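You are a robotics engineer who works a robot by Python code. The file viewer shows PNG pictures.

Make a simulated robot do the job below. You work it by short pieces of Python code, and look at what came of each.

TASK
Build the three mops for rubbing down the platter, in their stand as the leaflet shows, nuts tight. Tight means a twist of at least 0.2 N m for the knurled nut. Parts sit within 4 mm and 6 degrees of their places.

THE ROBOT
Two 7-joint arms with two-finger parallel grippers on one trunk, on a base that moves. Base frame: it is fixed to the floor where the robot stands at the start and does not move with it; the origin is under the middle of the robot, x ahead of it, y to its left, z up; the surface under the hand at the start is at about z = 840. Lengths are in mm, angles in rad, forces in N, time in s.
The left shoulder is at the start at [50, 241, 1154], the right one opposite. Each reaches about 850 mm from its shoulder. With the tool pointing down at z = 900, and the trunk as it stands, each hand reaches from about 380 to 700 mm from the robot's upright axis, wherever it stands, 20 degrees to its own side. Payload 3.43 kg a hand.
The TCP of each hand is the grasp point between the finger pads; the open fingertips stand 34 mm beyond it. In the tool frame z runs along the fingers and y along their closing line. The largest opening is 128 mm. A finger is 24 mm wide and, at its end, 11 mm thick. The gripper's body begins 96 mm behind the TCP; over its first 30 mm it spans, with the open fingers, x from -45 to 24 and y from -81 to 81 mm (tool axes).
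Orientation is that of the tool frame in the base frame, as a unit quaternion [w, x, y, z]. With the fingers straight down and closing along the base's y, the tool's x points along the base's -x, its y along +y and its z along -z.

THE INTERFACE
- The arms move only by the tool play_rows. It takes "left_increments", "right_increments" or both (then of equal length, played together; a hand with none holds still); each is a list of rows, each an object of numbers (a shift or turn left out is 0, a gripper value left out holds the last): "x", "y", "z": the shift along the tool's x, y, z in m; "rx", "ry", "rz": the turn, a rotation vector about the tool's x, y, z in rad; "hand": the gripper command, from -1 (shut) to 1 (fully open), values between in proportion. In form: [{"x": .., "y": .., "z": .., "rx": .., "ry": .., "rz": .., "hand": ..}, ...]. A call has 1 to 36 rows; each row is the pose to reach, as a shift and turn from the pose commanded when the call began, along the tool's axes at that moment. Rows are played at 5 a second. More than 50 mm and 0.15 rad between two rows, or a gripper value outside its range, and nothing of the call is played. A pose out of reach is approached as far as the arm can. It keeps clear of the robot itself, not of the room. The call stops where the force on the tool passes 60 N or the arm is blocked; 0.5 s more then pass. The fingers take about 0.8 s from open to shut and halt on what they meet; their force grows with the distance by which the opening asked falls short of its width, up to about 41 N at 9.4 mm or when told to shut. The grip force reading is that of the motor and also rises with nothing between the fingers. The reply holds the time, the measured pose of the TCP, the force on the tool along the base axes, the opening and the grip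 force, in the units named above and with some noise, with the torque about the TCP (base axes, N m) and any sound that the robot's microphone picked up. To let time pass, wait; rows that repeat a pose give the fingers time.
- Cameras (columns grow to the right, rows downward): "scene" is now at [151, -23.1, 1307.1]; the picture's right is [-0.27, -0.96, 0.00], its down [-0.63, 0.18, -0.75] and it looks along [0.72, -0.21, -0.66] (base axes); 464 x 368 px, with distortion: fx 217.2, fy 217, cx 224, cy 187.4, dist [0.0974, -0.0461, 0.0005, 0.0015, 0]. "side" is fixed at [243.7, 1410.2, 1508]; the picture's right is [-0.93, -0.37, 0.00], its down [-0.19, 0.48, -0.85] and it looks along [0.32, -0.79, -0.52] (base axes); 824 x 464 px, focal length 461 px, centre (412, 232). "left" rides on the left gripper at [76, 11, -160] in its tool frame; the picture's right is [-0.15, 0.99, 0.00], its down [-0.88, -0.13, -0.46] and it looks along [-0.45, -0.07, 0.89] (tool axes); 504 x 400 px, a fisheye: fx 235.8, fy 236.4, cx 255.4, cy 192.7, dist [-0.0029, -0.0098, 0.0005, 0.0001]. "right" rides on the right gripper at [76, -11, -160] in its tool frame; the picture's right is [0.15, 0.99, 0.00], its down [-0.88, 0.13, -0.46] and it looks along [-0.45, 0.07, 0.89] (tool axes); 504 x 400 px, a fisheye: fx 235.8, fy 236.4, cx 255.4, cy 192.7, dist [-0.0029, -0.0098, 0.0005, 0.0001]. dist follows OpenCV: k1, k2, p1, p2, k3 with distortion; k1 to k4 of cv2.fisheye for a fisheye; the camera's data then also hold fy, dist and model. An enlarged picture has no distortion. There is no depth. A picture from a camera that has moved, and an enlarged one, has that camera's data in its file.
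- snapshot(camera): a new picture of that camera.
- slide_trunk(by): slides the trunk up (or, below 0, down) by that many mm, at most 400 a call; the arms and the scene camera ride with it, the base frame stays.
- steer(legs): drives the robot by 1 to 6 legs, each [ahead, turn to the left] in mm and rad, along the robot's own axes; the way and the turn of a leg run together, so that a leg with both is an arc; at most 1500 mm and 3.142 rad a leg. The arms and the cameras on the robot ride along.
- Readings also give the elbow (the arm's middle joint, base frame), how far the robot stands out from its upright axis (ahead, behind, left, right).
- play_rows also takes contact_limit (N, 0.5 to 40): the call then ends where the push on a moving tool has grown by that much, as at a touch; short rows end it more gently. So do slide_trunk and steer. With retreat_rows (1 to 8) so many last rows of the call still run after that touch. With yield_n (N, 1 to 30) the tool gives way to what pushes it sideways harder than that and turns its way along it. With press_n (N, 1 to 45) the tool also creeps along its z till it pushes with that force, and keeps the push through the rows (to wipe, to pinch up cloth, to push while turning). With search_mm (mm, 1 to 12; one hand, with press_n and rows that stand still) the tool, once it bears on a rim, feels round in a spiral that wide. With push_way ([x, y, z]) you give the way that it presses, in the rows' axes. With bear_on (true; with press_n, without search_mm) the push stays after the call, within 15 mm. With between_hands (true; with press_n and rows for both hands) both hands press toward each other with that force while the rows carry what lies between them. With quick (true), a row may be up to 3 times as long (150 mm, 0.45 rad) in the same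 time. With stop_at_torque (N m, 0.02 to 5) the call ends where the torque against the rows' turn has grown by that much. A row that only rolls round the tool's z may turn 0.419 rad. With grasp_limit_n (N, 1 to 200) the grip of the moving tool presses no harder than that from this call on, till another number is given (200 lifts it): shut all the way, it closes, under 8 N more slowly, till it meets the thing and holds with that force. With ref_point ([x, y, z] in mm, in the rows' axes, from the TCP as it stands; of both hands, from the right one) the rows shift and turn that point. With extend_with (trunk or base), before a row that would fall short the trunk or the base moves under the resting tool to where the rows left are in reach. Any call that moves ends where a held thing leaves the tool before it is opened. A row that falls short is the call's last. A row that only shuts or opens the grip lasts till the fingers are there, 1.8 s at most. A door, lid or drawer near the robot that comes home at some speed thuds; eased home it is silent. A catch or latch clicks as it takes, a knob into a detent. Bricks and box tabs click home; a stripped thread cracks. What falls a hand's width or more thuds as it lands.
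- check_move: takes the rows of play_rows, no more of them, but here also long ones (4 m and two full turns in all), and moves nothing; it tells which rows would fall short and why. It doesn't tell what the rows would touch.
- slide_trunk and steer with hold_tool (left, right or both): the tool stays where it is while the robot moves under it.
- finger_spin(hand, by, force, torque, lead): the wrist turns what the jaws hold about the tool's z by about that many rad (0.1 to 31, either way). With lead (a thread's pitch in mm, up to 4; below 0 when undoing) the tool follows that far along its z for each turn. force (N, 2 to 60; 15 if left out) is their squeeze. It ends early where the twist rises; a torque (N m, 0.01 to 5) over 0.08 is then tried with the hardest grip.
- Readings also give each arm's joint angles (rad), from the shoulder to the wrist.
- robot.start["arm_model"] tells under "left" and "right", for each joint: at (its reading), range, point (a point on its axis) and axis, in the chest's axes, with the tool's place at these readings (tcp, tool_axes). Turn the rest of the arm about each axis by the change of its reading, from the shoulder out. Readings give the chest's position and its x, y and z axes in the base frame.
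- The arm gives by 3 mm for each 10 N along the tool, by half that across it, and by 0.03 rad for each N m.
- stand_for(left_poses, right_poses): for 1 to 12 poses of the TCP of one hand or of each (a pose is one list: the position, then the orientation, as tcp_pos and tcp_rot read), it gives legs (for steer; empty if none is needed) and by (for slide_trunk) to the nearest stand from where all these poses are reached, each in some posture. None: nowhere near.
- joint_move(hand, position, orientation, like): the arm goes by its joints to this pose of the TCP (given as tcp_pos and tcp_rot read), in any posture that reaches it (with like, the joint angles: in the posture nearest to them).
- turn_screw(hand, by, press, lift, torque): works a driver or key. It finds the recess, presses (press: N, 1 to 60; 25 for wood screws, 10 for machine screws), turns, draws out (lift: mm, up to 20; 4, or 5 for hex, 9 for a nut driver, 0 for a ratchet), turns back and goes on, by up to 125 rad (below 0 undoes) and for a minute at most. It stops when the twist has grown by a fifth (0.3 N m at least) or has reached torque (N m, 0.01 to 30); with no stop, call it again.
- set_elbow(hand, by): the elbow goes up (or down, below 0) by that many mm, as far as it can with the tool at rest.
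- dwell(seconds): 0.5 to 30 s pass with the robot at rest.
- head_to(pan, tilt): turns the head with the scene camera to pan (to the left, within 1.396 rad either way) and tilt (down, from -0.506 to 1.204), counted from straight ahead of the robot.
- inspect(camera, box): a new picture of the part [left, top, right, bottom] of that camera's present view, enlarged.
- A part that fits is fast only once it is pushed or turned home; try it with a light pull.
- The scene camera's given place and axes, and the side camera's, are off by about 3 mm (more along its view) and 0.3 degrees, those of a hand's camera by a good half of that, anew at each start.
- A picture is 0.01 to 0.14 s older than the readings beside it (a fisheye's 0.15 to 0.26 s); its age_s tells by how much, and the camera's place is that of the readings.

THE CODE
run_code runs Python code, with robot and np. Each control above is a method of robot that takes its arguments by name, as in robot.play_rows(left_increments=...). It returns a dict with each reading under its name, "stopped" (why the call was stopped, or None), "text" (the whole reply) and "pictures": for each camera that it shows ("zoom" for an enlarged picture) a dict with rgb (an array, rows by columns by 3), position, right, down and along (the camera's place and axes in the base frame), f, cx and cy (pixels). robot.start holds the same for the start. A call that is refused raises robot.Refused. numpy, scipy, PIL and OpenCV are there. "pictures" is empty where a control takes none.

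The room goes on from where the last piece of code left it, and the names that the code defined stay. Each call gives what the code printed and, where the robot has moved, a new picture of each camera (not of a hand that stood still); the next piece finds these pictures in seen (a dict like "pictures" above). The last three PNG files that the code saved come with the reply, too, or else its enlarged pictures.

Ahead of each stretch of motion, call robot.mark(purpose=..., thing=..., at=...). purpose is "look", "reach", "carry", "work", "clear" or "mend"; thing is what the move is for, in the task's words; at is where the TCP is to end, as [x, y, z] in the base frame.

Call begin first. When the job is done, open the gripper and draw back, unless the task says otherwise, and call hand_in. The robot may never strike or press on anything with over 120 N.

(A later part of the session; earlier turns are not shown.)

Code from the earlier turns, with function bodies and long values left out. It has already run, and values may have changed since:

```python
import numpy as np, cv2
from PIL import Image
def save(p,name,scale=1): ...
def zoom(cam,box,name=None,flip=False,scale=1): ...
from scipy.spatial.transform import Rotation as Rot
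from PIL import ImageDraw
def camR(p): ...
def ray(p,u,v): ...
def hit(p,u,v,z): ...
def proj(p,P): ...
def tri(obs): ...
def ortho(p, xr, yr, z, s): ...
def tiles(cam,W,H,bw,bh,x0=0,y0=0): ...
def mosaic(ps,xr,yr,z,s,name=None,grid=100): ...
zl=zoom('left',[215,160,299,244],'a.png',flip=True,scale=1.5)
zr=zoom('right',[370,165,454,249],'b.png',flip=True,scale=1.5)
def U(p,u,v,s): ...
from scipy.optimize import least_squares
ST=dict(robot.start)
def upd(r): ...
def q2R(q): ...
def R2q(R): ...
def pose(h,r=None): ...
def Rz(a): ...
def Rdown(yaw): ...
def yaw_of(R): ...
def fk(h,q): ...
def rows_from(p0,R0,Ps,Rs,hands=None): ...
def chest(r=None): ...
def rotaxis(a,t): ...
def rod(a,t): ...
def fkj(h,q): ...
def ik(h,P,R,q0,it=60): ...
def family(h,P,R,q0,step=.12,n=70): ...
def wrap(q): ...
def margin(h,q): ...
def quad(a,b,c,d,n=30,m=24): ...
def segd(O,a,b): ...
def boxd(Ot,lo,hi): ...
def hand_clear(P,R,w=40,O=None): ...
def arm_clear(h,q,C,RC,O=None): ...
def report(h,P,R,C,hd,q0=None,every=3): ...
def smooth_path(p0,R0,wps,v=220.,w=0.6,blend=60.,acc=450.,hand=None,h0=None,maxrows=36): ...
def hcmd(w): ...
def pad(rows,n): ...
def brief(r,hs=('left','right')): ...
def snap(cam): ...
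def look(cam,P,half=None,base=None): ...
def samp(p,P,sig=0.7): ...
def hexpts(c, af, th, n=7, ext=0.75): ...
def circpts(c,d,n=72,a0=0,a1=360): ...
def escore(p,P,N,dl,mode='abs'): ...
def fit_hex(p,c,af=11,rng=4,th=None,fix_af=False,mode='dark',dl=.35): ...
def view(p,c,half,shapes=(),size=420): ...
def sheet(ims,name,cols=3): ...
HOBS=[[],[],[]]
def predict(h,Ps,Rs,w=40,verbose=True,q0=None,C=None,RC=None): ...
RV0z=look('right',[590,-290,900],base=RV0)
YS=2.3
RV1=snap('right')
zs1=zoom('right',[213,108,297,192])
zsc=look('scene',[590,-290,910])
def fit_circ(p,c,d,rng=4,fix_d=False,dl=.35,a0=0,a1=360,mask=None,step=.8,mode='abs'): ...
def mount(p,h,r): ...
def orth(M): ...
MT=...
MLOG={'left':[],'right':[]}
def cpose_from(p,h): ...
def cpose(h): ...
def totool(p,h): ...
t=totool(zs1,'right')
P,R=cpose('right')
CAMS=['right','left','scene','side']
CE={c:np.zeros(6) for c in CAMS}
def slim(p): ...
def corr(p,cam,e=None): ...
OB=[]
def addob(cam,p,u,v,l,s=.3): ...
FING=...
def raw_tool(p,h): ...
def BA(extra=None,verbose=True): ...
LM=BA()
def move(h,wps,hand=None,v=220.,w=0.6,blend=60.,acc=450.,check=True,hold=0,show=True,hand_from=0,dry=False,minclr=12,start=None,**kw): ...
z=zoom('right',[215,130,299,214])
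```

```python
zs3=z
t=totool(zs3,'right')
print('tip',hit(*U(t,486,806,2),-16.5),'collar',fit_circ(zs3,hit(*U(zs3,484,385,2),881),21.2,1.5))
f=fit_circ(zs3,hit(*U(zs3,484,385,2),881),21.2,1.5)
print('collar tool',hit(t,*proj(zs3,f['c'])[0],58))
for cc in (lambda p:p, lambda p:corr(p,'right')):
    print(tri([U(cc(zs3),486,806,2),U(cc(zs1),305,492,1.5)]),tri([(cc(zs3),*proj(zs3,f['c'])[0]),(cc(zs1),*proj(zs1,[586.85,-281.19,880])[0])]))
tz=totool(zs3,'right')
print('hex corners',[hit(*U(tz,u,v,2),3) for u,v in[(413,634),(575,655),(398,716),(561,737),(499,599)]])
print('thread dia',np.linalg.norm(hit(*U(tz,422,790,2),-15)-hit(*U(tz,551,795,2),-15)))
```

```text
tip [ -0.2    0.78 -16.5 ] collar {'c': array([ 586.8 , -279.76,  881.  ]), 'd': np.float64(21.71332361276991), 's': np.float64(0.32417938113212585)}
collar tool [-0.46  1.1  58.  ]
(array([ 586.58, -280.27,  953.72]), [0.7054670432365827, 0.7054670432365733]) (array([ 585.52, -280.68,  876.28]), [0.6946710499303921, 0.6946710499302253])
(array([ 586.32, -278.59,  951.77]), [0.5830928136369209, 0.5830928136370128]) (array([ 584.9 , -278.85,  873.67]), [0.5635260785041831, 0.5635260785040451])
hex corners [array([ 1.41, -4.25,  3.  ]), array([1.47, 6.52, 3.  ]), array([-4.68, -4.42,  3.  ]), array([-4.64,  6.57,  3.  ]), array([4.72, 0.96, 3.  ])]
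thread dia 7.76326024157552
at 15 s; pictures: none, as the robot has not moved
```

```python
def play(h,rows,show=True,**kw):
    r=upd(robot.play_rows(**{h+'_increments':rows},**kw))
    if show:
        brief(r,[h])
        ex=[l for l in r['text'].split('\n') if not any(l.startswith(k) for k in('time_s','left_','right_','trunk travel','robot x','stands out','chest','head pan'))]
        if ex: print('  TEXT:',ex)
    return r
r=play('right',[dict(y=-.0009,hand=hcmd(20)),dict(y=-.0009,hand=-1),dict(y=-.0009,hand=-1)])
print(r['text'])
z=zoom('right',[215,130,299,214]);save(z,'a.png',2);print(cpose('right')[0])
```

```text
t 16.6 stopped: None
  right [ 588.3 -279.2  938.9] yaw 2.2 z-axis [-0.22 -0.23] w 10.3 gf 41.2 F [0.5, 0.0, 0.4] T [0.01, 0.0, 0.03] 
     q [1.674, 0.574, -1.953, 1.094, -1.34, 1.33, 0.436] elb [321.9, -395.3, 1244.1]
  base [-4.2, -3.2, 0.001] chest [-0.0, -0.5, 1224.2] out [688.0, 280.0, 568.0, 464.0]
  TEXT: ["right joints allow a turn about the tool's z of: [2.618, -3.316]"]
time_s: 16.6
left_tcp_pos: [479.7, 387.9, 1050.5]
left_tcp_rot: [0.0, 0.0, 1.0, -0.001]
left_ft_force: [0.1, -0.4, -0.4]
left_mean force: [-0.07, -0.55, -0.06]
left_wrist_torque: [0.01, 0.0, -0.01]
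left_gripper_width: 64.5
left_grip_force: 0.1
left_joint angles: [1.712, 1.103, -1.569, 1.576, -1.504, 1.696, -2.662]
left_elbow: [204.5, 508.0, 1245.2]
right_tcp_pos: [588.3, -279.2, 938.9]
right_tcp_rot: [0.002, 1.0, 0.019, -0.002]
right_ft_force: [0.5, 0.0, 0.4]
right_mean force: [0.19, 0.4, -0.09]
right_wrist_torque: [0.01, 0.0, 0.03]
right_gripper_width: 10.3
right_grip_force: 41.2
right_joint angles: [1.674, 0.574, -1.953, 1.094, -1.34, 1.33, 0.436]
right_elbow: [321.9, -395.3, 1244.1]
right joints allow a turn about the tool's z of: [2.618, -3.316]
trunk travel left (down, up): [-393.0, 8.0]
robot x, y, heading: [-4.2, -3.2, 0.001]
stands out: [688.0, 280.0, 568.0, 464.0]
chest position: [-0.0, -0.5, 1224.2]
chest axes: [[1.0, 0.0, 0.0], [0.0, 1.0, 0.0], [0.0, 0.0, 1.0]]
head pan, tilt: [-0.278, 0.719]
[ 588.45 -277.99  938.51]
at 17 s; pictures: scene, right, side, a.png
```

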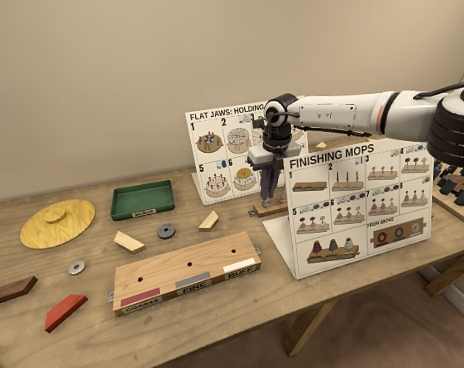

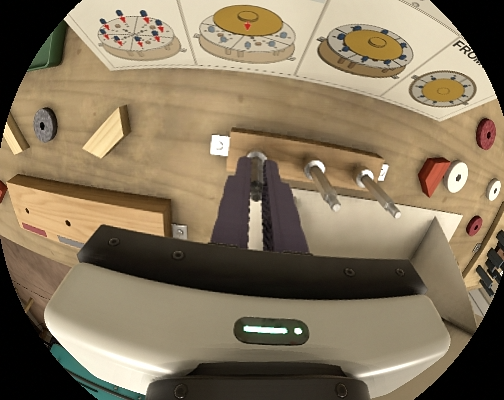

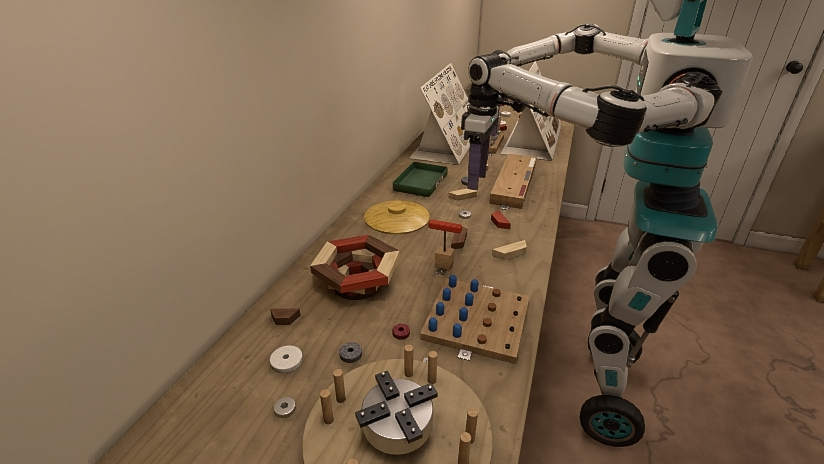

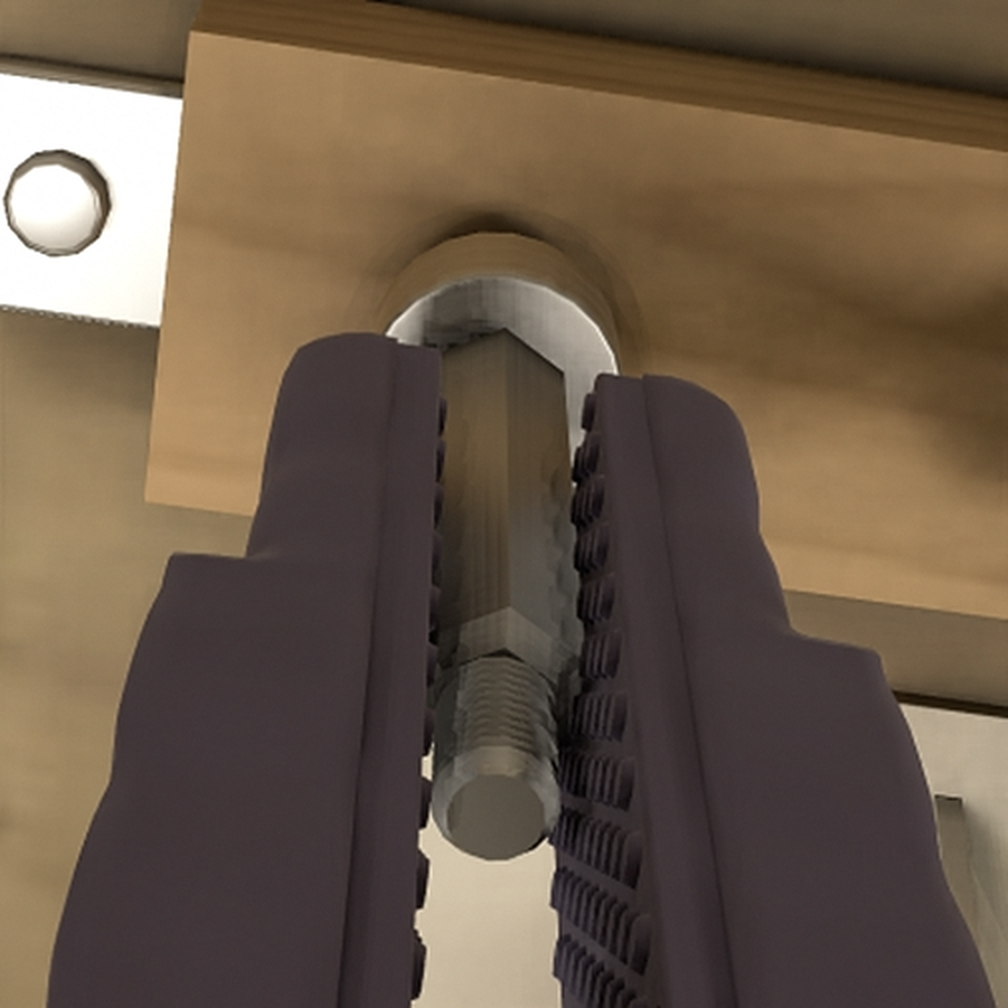

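```python
zh1=z
P,R=cpose('right')
robot.mark(purpose='carry',thing='spindle',at=[444,97,945])
r=move('right',[(P+[0,0,36],R)],v=60,acc=200)
r=move('right',[(P+[0,5,75],R),([580,-150,1025],Rdown(YS)),([480,40,1025],Rdown(YS)),([444,97.3,1010],Rdown(YS))],blend=50)
z=zoom('right',[215,115,299,199]);save(z,'a.png',2)
z2=look('scene',[444,97,905]);save(z2,'b.png',2)
z3=look('side',[444,97,905]);save(z3,'c.png',1.3)
```

```text
pred: rows 5 hand clr 32 arm clr 36 margin 0.61 [ 1.73  0.58 -1.94  1.11 -1.32  1.39  0.44] [ 317. -396. 1261.]
t 18.0 stopped: None
  right [ 588.2 -277.6  976. ] yaw 2.2 z-axis [-0.22 -0.23] w 10.3 gf 40.8 F [1.1, -0.1, -1.0] T [0.0, -0.02, 0.0] 
     q [1.737, 0.585, -1.934, 1.112, -1.326, 1.398, 0.442] elb [316.6, -395.0, 1261.2]
  base [-4.2, -3.2, 0.001] chest [0.1, -0.6, 1224.2] out [688.0, 280.0, 568.0, 466.0]
  cpose [ 587.09 -277.2   976.1 ] yaw 2.18 tilt [-0.14 -0.08] err [-1.36  0.79  1.59]
pred: rows 13 hand clr 34 arm clr 73 margin 0.27 [ 1.82 -0.13 -1.83  1.24 -1.24  1.39  1.26] [ 347. -183. 1294.]
t 21.1 stopped: None
  right [ 442.1   95.7 1008.9] yaw 2.5 z-axis [0.11 0.  ] w 10.3 gf 41.1 F [0.7, 0.0, -1.0] T [0.0, 0.02, -0.01] 
     q [1.843, -0.122, -1.848, 1.257, -1.213, 1.368, 1.26] elb [344.8, -186.1, 1295.6]
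  base [-4.2, -3.2, 0.001] chest [0.2, 0.7, 1219.5] out [542.0, 280.0, 568.0, 297.0]
  cpose [ 442.43   97.47 1007.22] yaw 2.42 tilt [0.25 0.2 ] err [-1.57  0.17 -2.78]
at 21 s; pictures: scene, right, side, a.png, b.png, c.png
```

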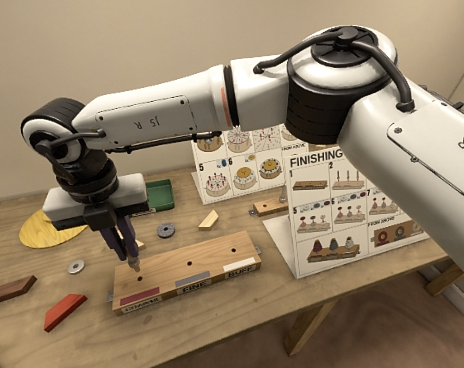

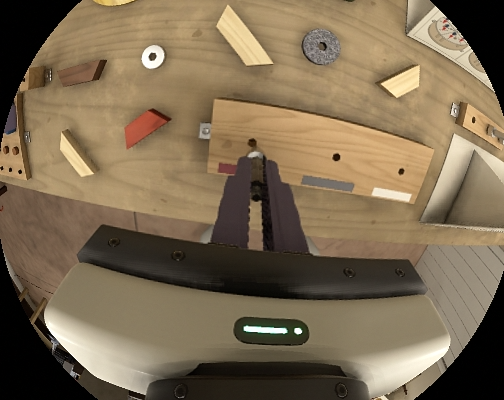

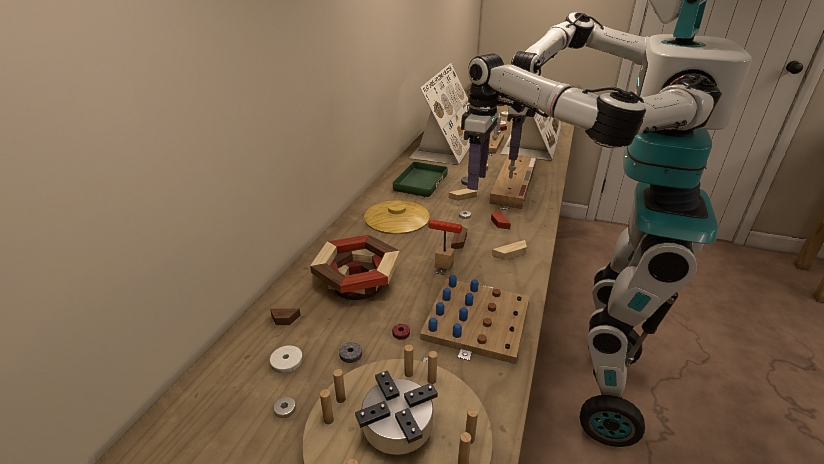

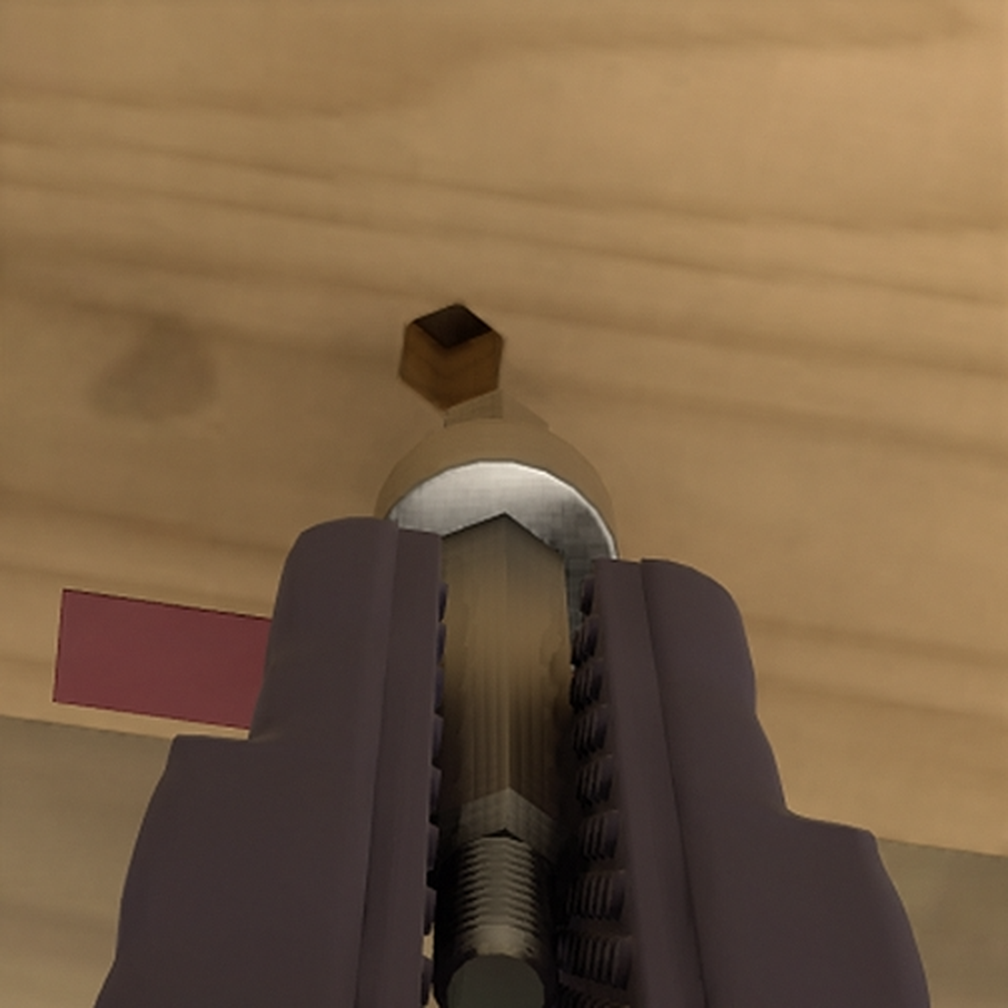

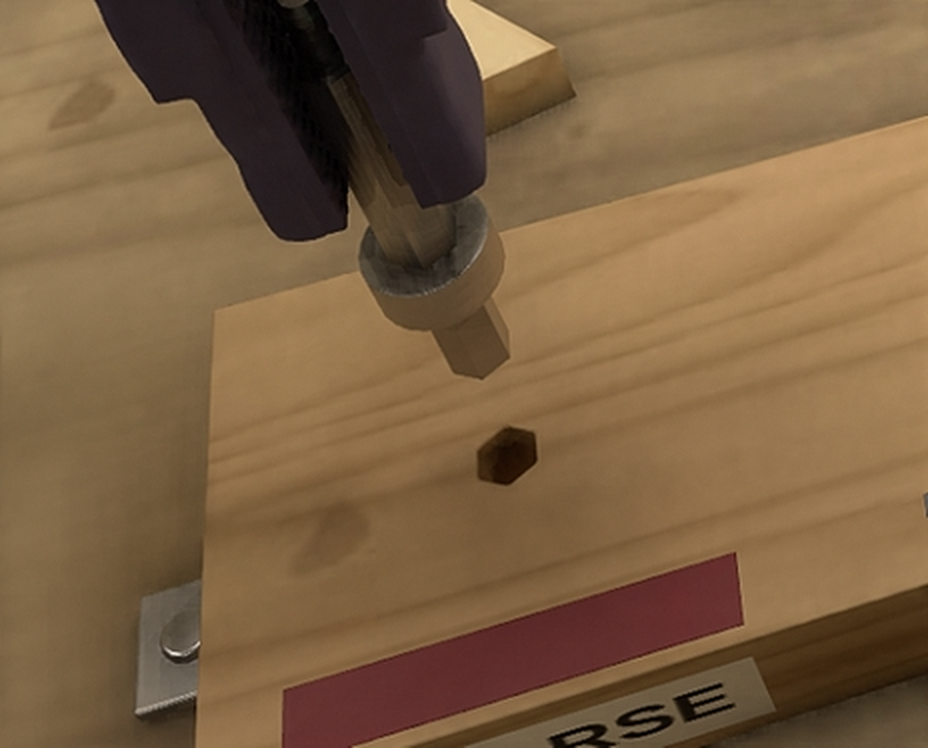

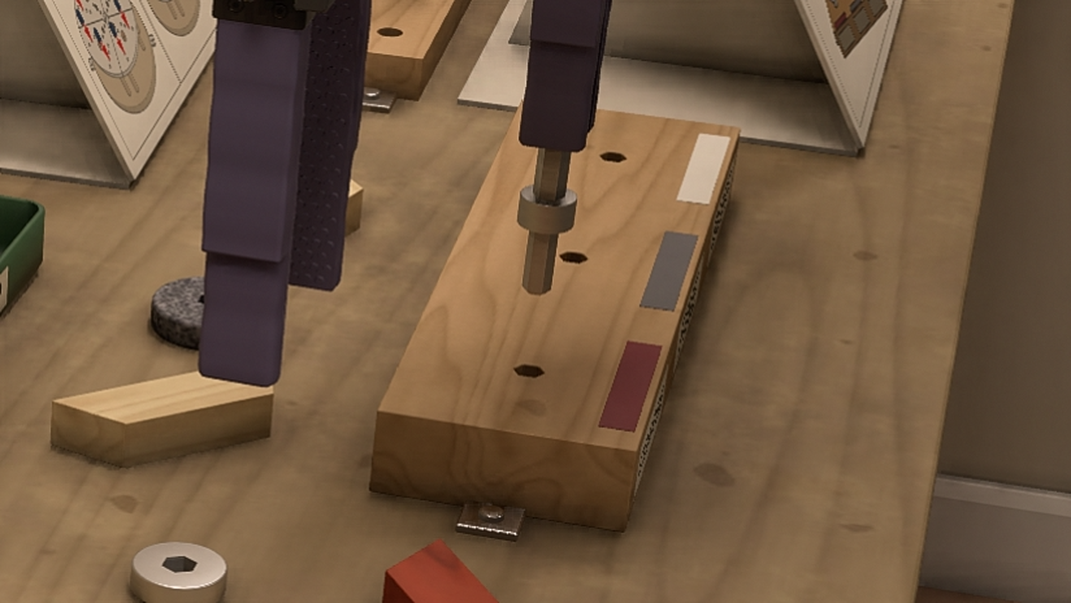

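```python
zA,zB,zC=z,z2,z3
b=snap('right');hs=[]
for i in range(3):
    zz=look('right',LM['h%d'%i],base=b);f=fit_hex(zz,[*LM['h%d'%i][:2],875],11,4,th=-27.7);print(f);hs.append(f['c']);addob('right',zz,*proj(zz,f['c'])[0],'h%d'%i,.15)
print('spacing',np.linalg.norm(hs[0]-hs[1]),np.linalg.norm(hs[2]-hs[1]))
P,R=cpose('right')
print('hole in tool',R.T@(hs[0]-P))
t=totool(zA,'right')
for zt in (92,94,96,98): print(zt,[hit(*U(t,u,v,2),zt) for u,v in[(502,390),(446,408),(549,423)]])
# side camera: peg relative to hole
hC=fit_hex(zC,[444,97,875],11,7,th=-27.7);print('side hole',hC)
hB=fit_hex(zB,[444,97,875],11,5,th=-27.7);print('scene hole',hB)
for zz in (908,910,912,914):
    print(zz,'side',hit(*U(zC,537.5,288.5,1.3),zz)-hC['c'],'scene',[hit(*U(zB,u,v,2),zz)-hB['c'] for u,v in[(482,379),(454,374),(510,358)]])
addob('side',zC,*proj(zC,hC['c'])[0],'h0',.4);addob('scene',zB,*proj(zB,hB['c'])[0],'h0',.2)
```

```text
{'c': array([440.56, 100.23, 875.  ]), 'af': np.float64(10.733058284211346), 'th': np.float64(-27.590229838091727), 's': np.float64(0.5057843327522278)}
{'c': array([444.78, -14.65, 875.  ]), 'af': np.float64(10.925858359291196), 'th': np.float64(-28.191900013750466), 's': np.float64(0.7491350173950195)}
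{'c': array([ 449.27, -129.36,  875.  ]), 'af': np.float64(10.885334622086226), 'th': np.float64(-28.037258636813167), 's': np.float64(0.7204223871231079)}
spacing 114.95154719413193 114.803995761763
hole in tool [ -2.36  -2.39 132.22]
92 [array([ 5.95,  1.74, 92.  ]), array([ 3.43, -3.29, 92.  ]), array([ 3.43,  6.68, 92.  ])]
94 [array([ 5.39,  1.84, 94.  ]), array([ 2.85, -3.23, 94.  ]), array([ 2.85,  6.82, 94.  ])]
96 [array([ 4.84,  1.94, 96.  ]), array([ 2.28, -3.17, 96.  ]), array([ 2.27,  6.96, 96.  ])]
98 [array([ 4.28,  2.04, 98.  ]), array([ 1.7 , -3.11, 98.  ]), array([ 1.7,  7.1, 98. ])]
side hole {'c': array([444.46,  97.11, 875.  ]), 'af': np.float64(10.856214852374496), 'th': np.float64(-29.95994211005552), 's': np.float64(0.28328150510787964)}
scene hole {'c': array([443.76,  96.09, 875.  ]), 'af': np.float64(11.001841454757383), 'th': np.float64(-27.217931054472146), 's': np.float64(0.47706884145736694)}
908 side [ 1.24 -5.85 33.  ] scene [array([-2.91, -3.52, 33.  ]), array([-0.47,  1.47, 33.  ]), array([-0.04, -8.5 , 33.  ])]
910 side [ 0.57 -1.46 35.  ] scene [array([-4.16, -4.02, 35.  ]), array([-1.73,  0.95, 35.  ]), array([-1.3 , -8.98, 35.  ])]
912 side [-0.1   2.94 37.  ] scene [array([-5.41, -4.52, 37.  ]), array([-2.98,  0.43, 37.  ]), array([-2.56, -9.46, 37.  ])]
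914 side [-0.78  7.33 39.  ] scene [array([-6.65, -5.01, 39.  ]), array([-4.24, -0.09, 39.  ]), array([-3.82, -9.93, 39.  ])]
at 21 s; pictures: 120_zoom.png, 121_zoom.png, 122_zoom.png
```

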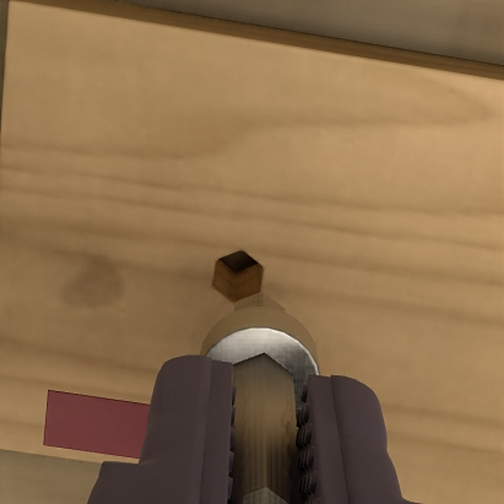

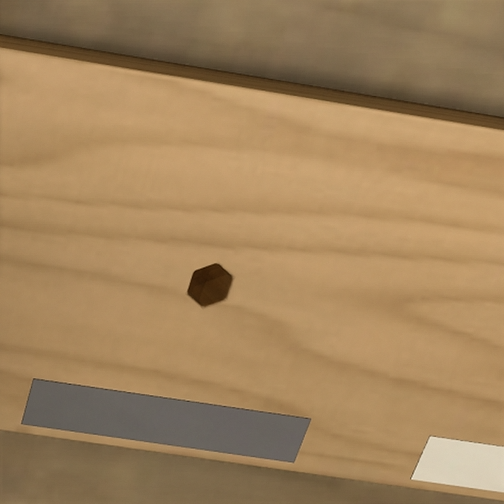

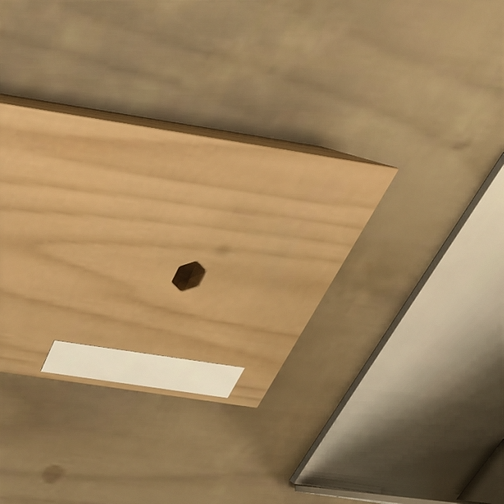

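```python
P,R=cpose('right')
r=move('right',[(P+[-1.0,4.1,-31.5],Rdown(YS))],v=80,acc=250)
z2=look('scene',[444,97,890]);z3=look('side',[444,97,890])
hC=fit_hex(z3,hC['c'],11,1,th=-27.7)
def crop(p,P,hw,size=700,marks=()):
    u,v=proj(p,P)[0];k=hw*p['f']/np.linalg.norm(np.array(P)-p['position'])
    s=size/(2*k);M=np.array([[s,0,-(u-k)*s],[0,s,-(v-k)*s]])
    im=Image.fromarray(cv2.warpAffine(p['rgb'],M,(size,size),flags=cv2.INTER_CUBIC));d=ImageDraw.Draw(im)
    for Q in marks:
        for a,b in proj(p,Q):
            a,b=(a-u+k)*s,(b-v+k)*s;d.ellipse([a-1.2,b-1.2,a+1.2,b+1.2],fill=(0,255,0))
    return im
def pegmarks(c,h): return [hexpts(np.array(c)+[0,0,h],10,-27.7,2,1)[0],hexpts(np.array(c)+[0,0,h+15],10,-27.7,2,1)[0]]
sheet([crop(z2,hB['c']+[0,0,8],22,marks=pegmarks(hB['c'],4)),crop(z3,np.array([444.46,97.11,883]),22,marks=pegmarks([444.46,97.11,875],4))],'a.png')
```

```text
pred: rows 4 hand clr 283 arm clr 194 margin 0.25 [ 1.79 -0.15 -1.89  1.24 -1.24  1.32  1.27] [ 348. -176. 1279.]
t 22.4 stopped: None
  right [442.4 101.7 976.6] yaw 2.5 z-axis [ 0.12 -0.46] w 10.3 gf 41.2 F [-0.2, -0.7, -1.2] T [0.02, 0.0, 0.01] 
     q [1.791, -0.152, -1.887, 1.23, -1.244, 1.332, 1.264] elb [345.6, -174.4, 1282.1]
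  base [-4.2, -3.2, 0.001] chest [0.1, 0.7, 1219.5] out [543.0, 280.0, 568.0, 299.0]
  cpose [441.83 101.9  977.01] yaw 2.49 tilt [ 0.1  -0.14] err [0.39 0.34 1.28]
at 22 s; pictures: scene, right, side, a.png
```

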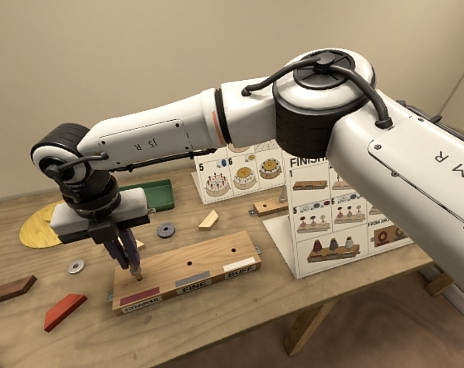

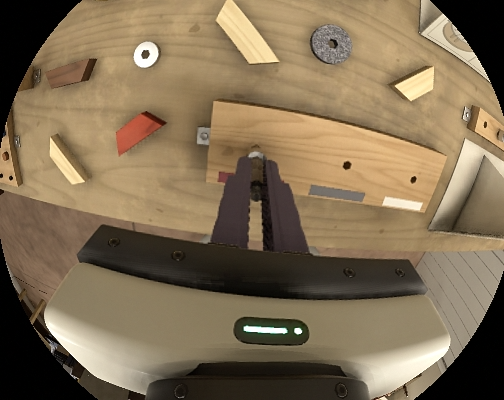

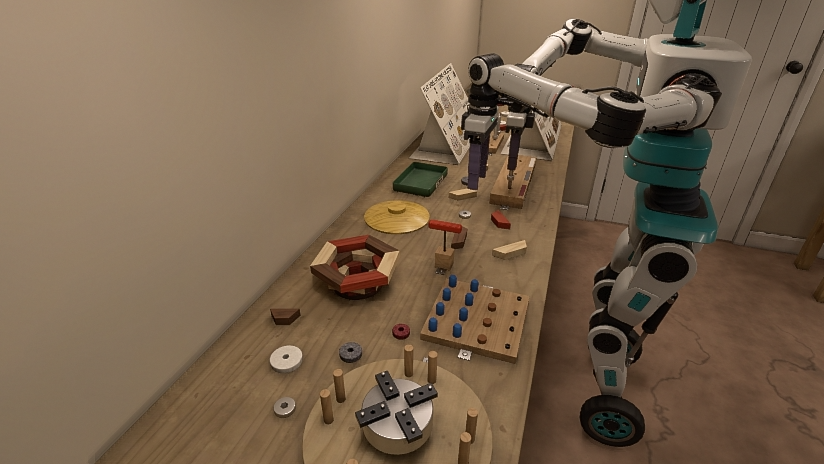

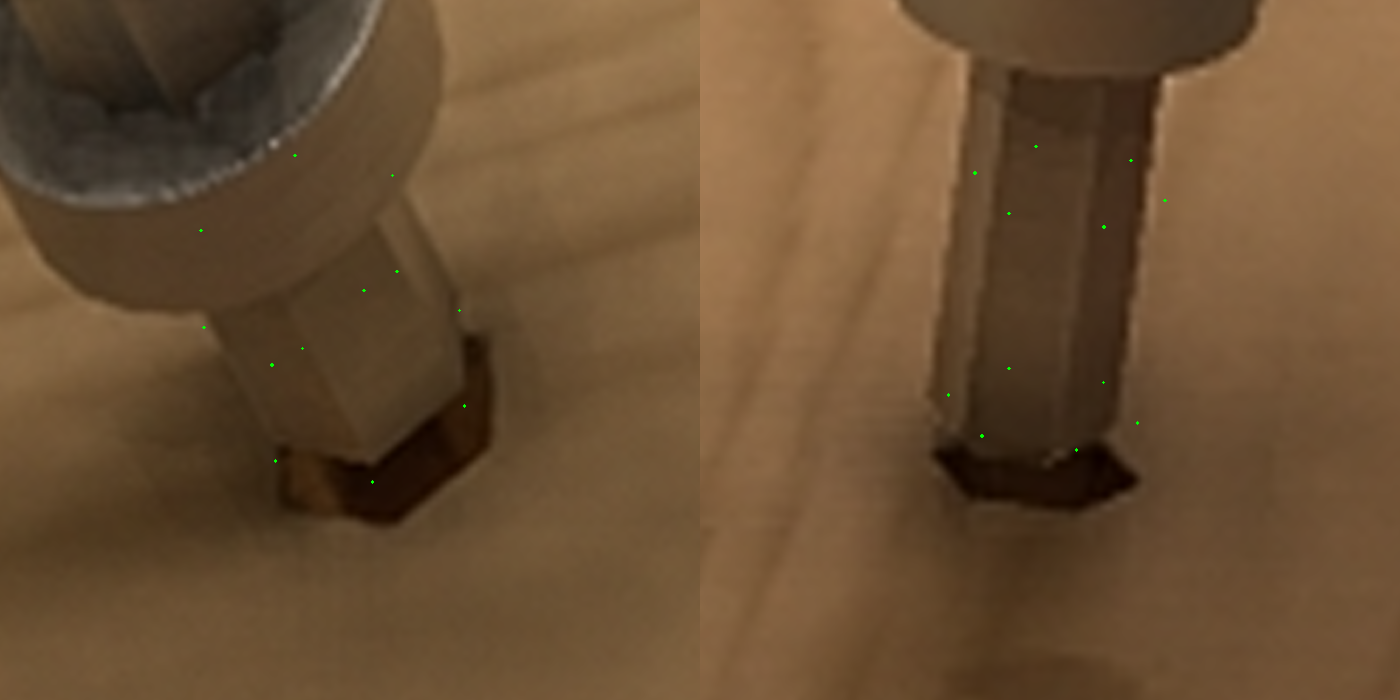

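```python
def rel(h,steps,hand=None,R0=None,**kw):
    """steps: list of (dx,dy,dz[,dyaw deg]) in base axes from the commanded pose"""
    R=cpose(h)[1] if R0 is None else R0;rows=[]
    for s in steps:
        d=R.T@np.array(s[:3],float)/1000;row=dict(x=float(d[0]),y=float(d[1]),z=float(d[2]))
        if len(s)>3:
            rv=R.T@np.array([0,0,np.radians(s[3])]);row.update(rx=float(rv[0]),ry=float(rv[1]),rz=float(rv[2]))
        if hand is not None: row['hand']=hcmd(hand) if hand>0 else -1
        rows.append(row)
    r=play(h,rows,**kw)
    if kw.get('show',True): P,Rr=cpose(h);print('  cpose',P,'yaw %.2f'%yaw_of(Rr),'meanF',r.get(h+'_mean force'))
    return r
r=rel('right',[(-1.2,-.4,-1),(-1.2,-.4,-3),(-1.2,-.4,-6)]+[(-1.2,-.4,-k) for k in(10,15,20,25,29,32)],contact_limit=6)
```

```text
t 24.4 stopped: None
  right [441.2  99.4 945.9] yaw 2.5 z-axis [ 0.12 -0.11] w 10.3 gf 40.9 F [0.1, 0.0, 3.8] T [0.05, 0.08, 0.04] 
     q [1.74, -0.155, -1.922, 1.236, -1.279, 1.281, 1.274] elb [351.7, -175.4, 1263.4]
  base [-4.2, -3.2, 0.001] chest [0.0, 0.8, 1219.5] out [541.0, 280.0, 568.0, 299.0]
  TEXT: ["right joints allow a turn about the tool's z of: [1.745, -4.189]"]
  cpose [441.7  100.38 947.18] yaw 2.42 meanF None
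at 24 s; pictures: scene, right, side
```

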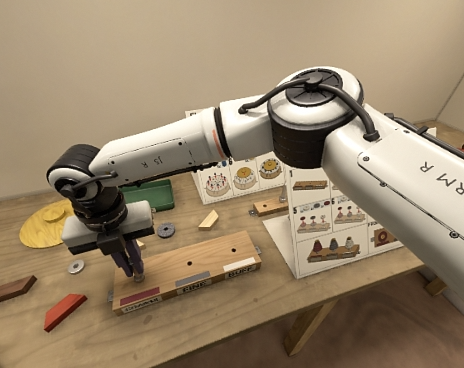

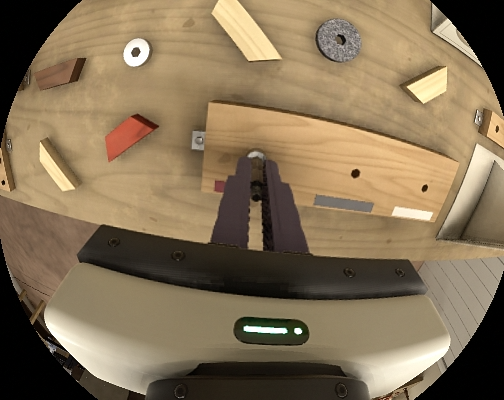

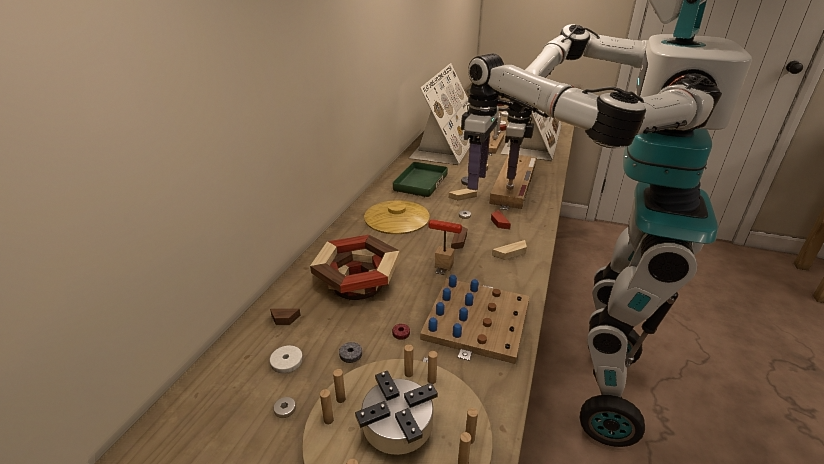

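```python
z2=look('scene',[444,97,890]);z3=look('side',[444,97,890])
sheet([crop(z2,hB['c']+[0,0,8],30),crop(z3,np.array([444.46,97.11,883]),30,marks=[circpts([444.46,97.11,875],21.3,24)[0],circpts([444.46,97.11,886],21.3,24)[0]])],'a.png')
```

```text
at 24 s; pictures: a.png
```

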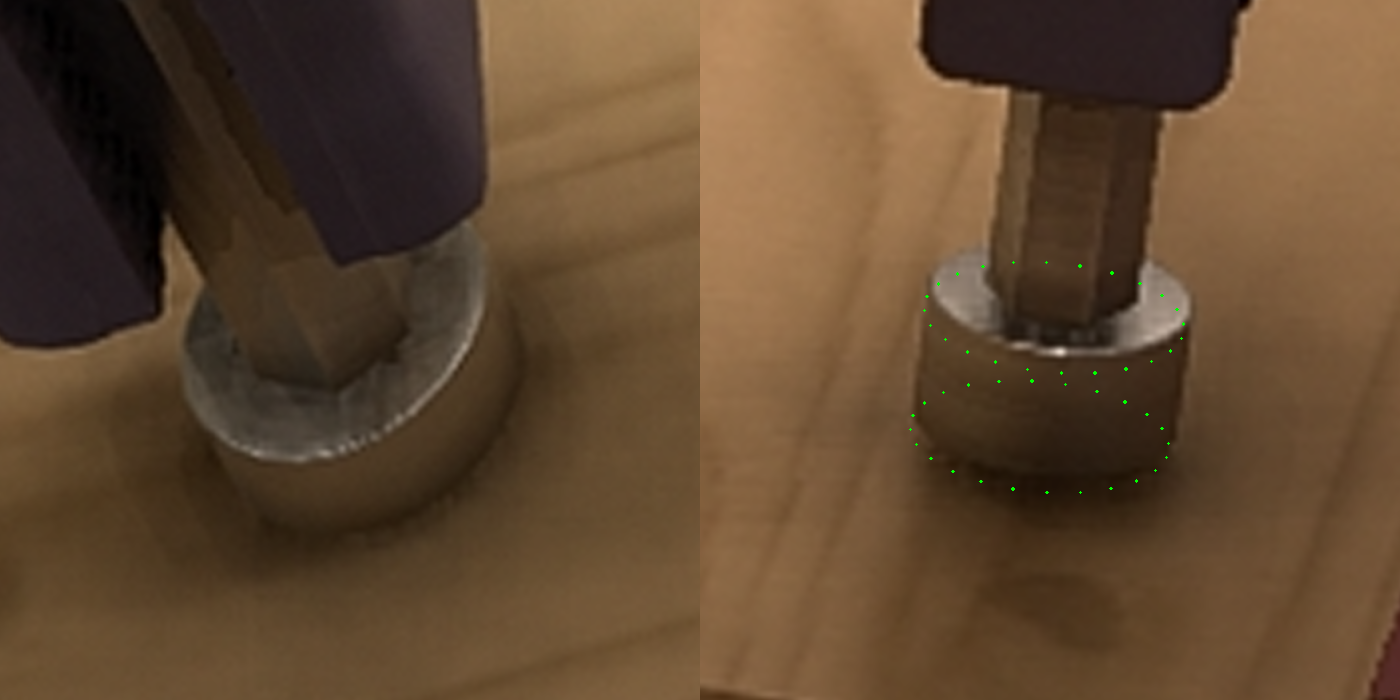

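```python
robot.mark(purpose='work',thing='spindle',at=[442,100,945])
r=play('right',[{},{},{},{}],press_n=12)
print(cpose('right')[0],r.get('right_mean force'))
z2=look('scene',[444,97,890]);z3=look('side',[444,97,890])
sheet([crop(z2,hB['c']+[0,0,8],30),crop(z3,np.array([444.46,97.11,883]),30,marks=[circpts([444.46,97.11,875],21.3,24)[0],circpts([444.46,97.11,886],21.3,24)[0]])],'a.png')
```

```text
t 25.4 stopped: None
  right [441.2  99.6 945.8] yaw 2.5 z-axis [ 0.01 -0.23] w 10.3 gf 41.1 F [-0.1, 0.0, 10.8] T [-0.05, 0.07, 0.01] 
     q [1.738, -0.161, -1.922, 1.227, -1.278, 1.285, 1.271] elb [348.3, -172.7, 1264.5]
  base [-4.2, -3.2, 0.001] chest [-0.2, -0.1, 1220.9] out [541.0, 280.0, 568.0, 299.0]
  TEXT: ["right joints allow a turn about the tool's z of: [1.745, -4.189]"]
[441.69 100.58 947.21] [-0.8, 0.16, 8.91]
at 25 s; pictures: scene, side, a.png
```

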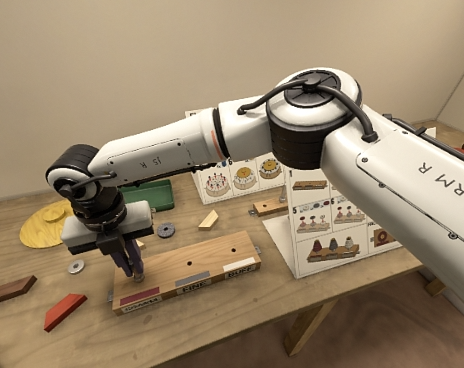

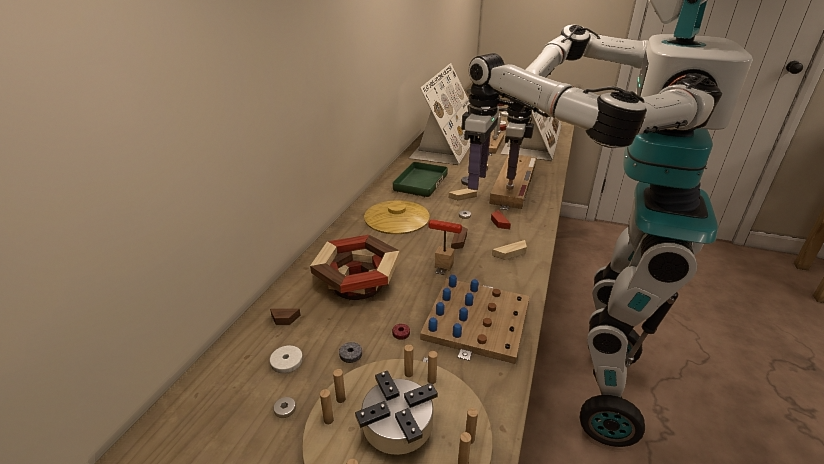

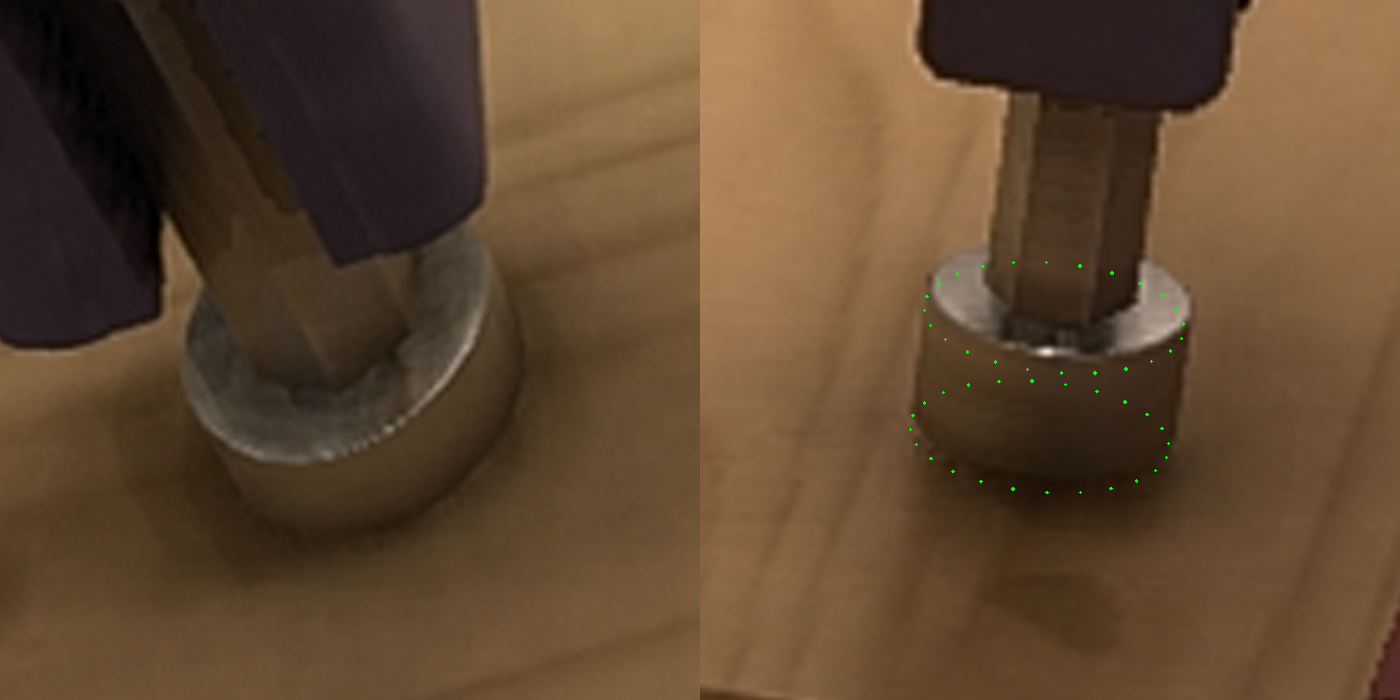

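```python
def release_and_go(h,width,wps,up=60,**kw):
    """open, rise straight by up, then follow wps, all in one call"""
    p0,R0=cpose(h);v=kw.pop('v',220.);w=kw.pop('w',.6);blend=kw.pop('blend',[18,50,50,50,50,50]);acc=kw.pop('acc',450.);hand2=kw.pop('hand2',None);minclr=kw.pop('minclr',12)
    Ps,Rs,_=smooth_path(p0,R0,[(p0+[0,0,up],R0)]+list(wps),v,w,blend,acc)
    hands=[None]*len(Ps)
    if hand2 is not None:
        for i,p in enumerate(Ps):
            if p[2]>p0[2]+up-5 or np.linalg.norm(p[:2]-p0[:2])>30: hands[i:]=[hcmd(hand2)]*(len(Ps)-i);break
    rows=[dict(hand=hcmd(width))]+rows_from(p0,R0,Ps,Rs,hands)
    hc,ac,mg,q=predict(h,Ps,Rs,hand2 or width)
    t=robot.check_move(**{h+'_increments':rows})['text']
    if 'every row is in reach' not in t: raise RuntimeError(t)
    if min(hc,ac)<minclr: raise RuntimeError('clearance %.0f %.0f'%(hc,ac))
    r=play(h,rows,**kw);P,R=cpose(h);print('  cpose',P,'yaw %.2f'%yaw_of(R),'tilt',(R[:2,2]*57.3))
    return r
robot.mark(purpose='clear',thing='spindle',at=[442,100,1020])
r=release_and_go('right',34,[],up=70,v=150)
zt1=look('right',[442,100,925],half=40)
robot.mark(purpose='reach',thing='spindle',at=[590.5,-338.5,938.5])
G2=np.array([590.5,-338.3,938.5])
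r=move('right',[([500,20,1025],Rdown(YS)),([592,-160,1022],Rdown(YS)),(G2+[0,0,78],Rdown(YS)),(G2,Rdown(YS))],blend=[50,50,22],v=200)
z=zoom('right',[215,130,299,214]);save(z,'a.png',2);save(zt1,'b.png',1.5)
```

```text
pred: rows 4 hand clr 271 arm clr 187 margin 0.25 [ 1.85 -0.14 -1.84  1.23 -1.2   1.39  1.26] [ 344. -179. 1301.]
t 27.6 stopped: None
  right [ 441.3  101.2 1011.9] yaw 2.5 z-axis [ 0.01 -0.23] w 34.2 gf 0.1 F [-0.7, 0.3, -0.2] T [-0.01, -0.02, 0.01] 
     q [1.845, -0.138, -1.838, 1.236, -1.21, 1.389, 1.258] elb [344.5, -180.1, 1293.1]
  base [-4.2, -3.2, 0.001] chest [-0.6, 0.3, 1220.3] out [541.0, 280.0, 568.0, 298.0]
  TEXT: ["right joints allow a turn about the tool's z of: [1.745, -4.189]"]
  cpose [ 440.64  101.3  1010.45] yaw 2.40 tilt [ 0.15 -0.15]
pred: rows 17 hand clr 32 arm clr 32 margin 0.28 [ 1.67  0.65 -1.96  1.02 -1.32  1.34  0.29] [ 307. -414. 1240.]
t 31.5 stopped: None
  right [ 590.9 -340.2  938.8] yaw 2.1 z-axis [ 0.12 -0.11] w 34.2 gf 0.1 F [0.1, -0.6, 1.0] T [0.0, -0.02, 0.02] 
     q [1.67, 0.654, -1.943, 1.021, -1.339, 1.353, 0.29] elb [307.3, -415.6, 1237.3]
  base [-4.2, -3.2, 0.001] chest [-0.0, -0.8, 1218.5] out [692.0, 280.0, 568.0, 482.0]
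  cpose [ 592.05 -338.92  938.9 ] yaw 2.00 tilt [ 0.01 -0.03] err [ 1.55 -0.62  0.4 ]
at 31 s; pictures: scene, right, side, a.png, b.png
```

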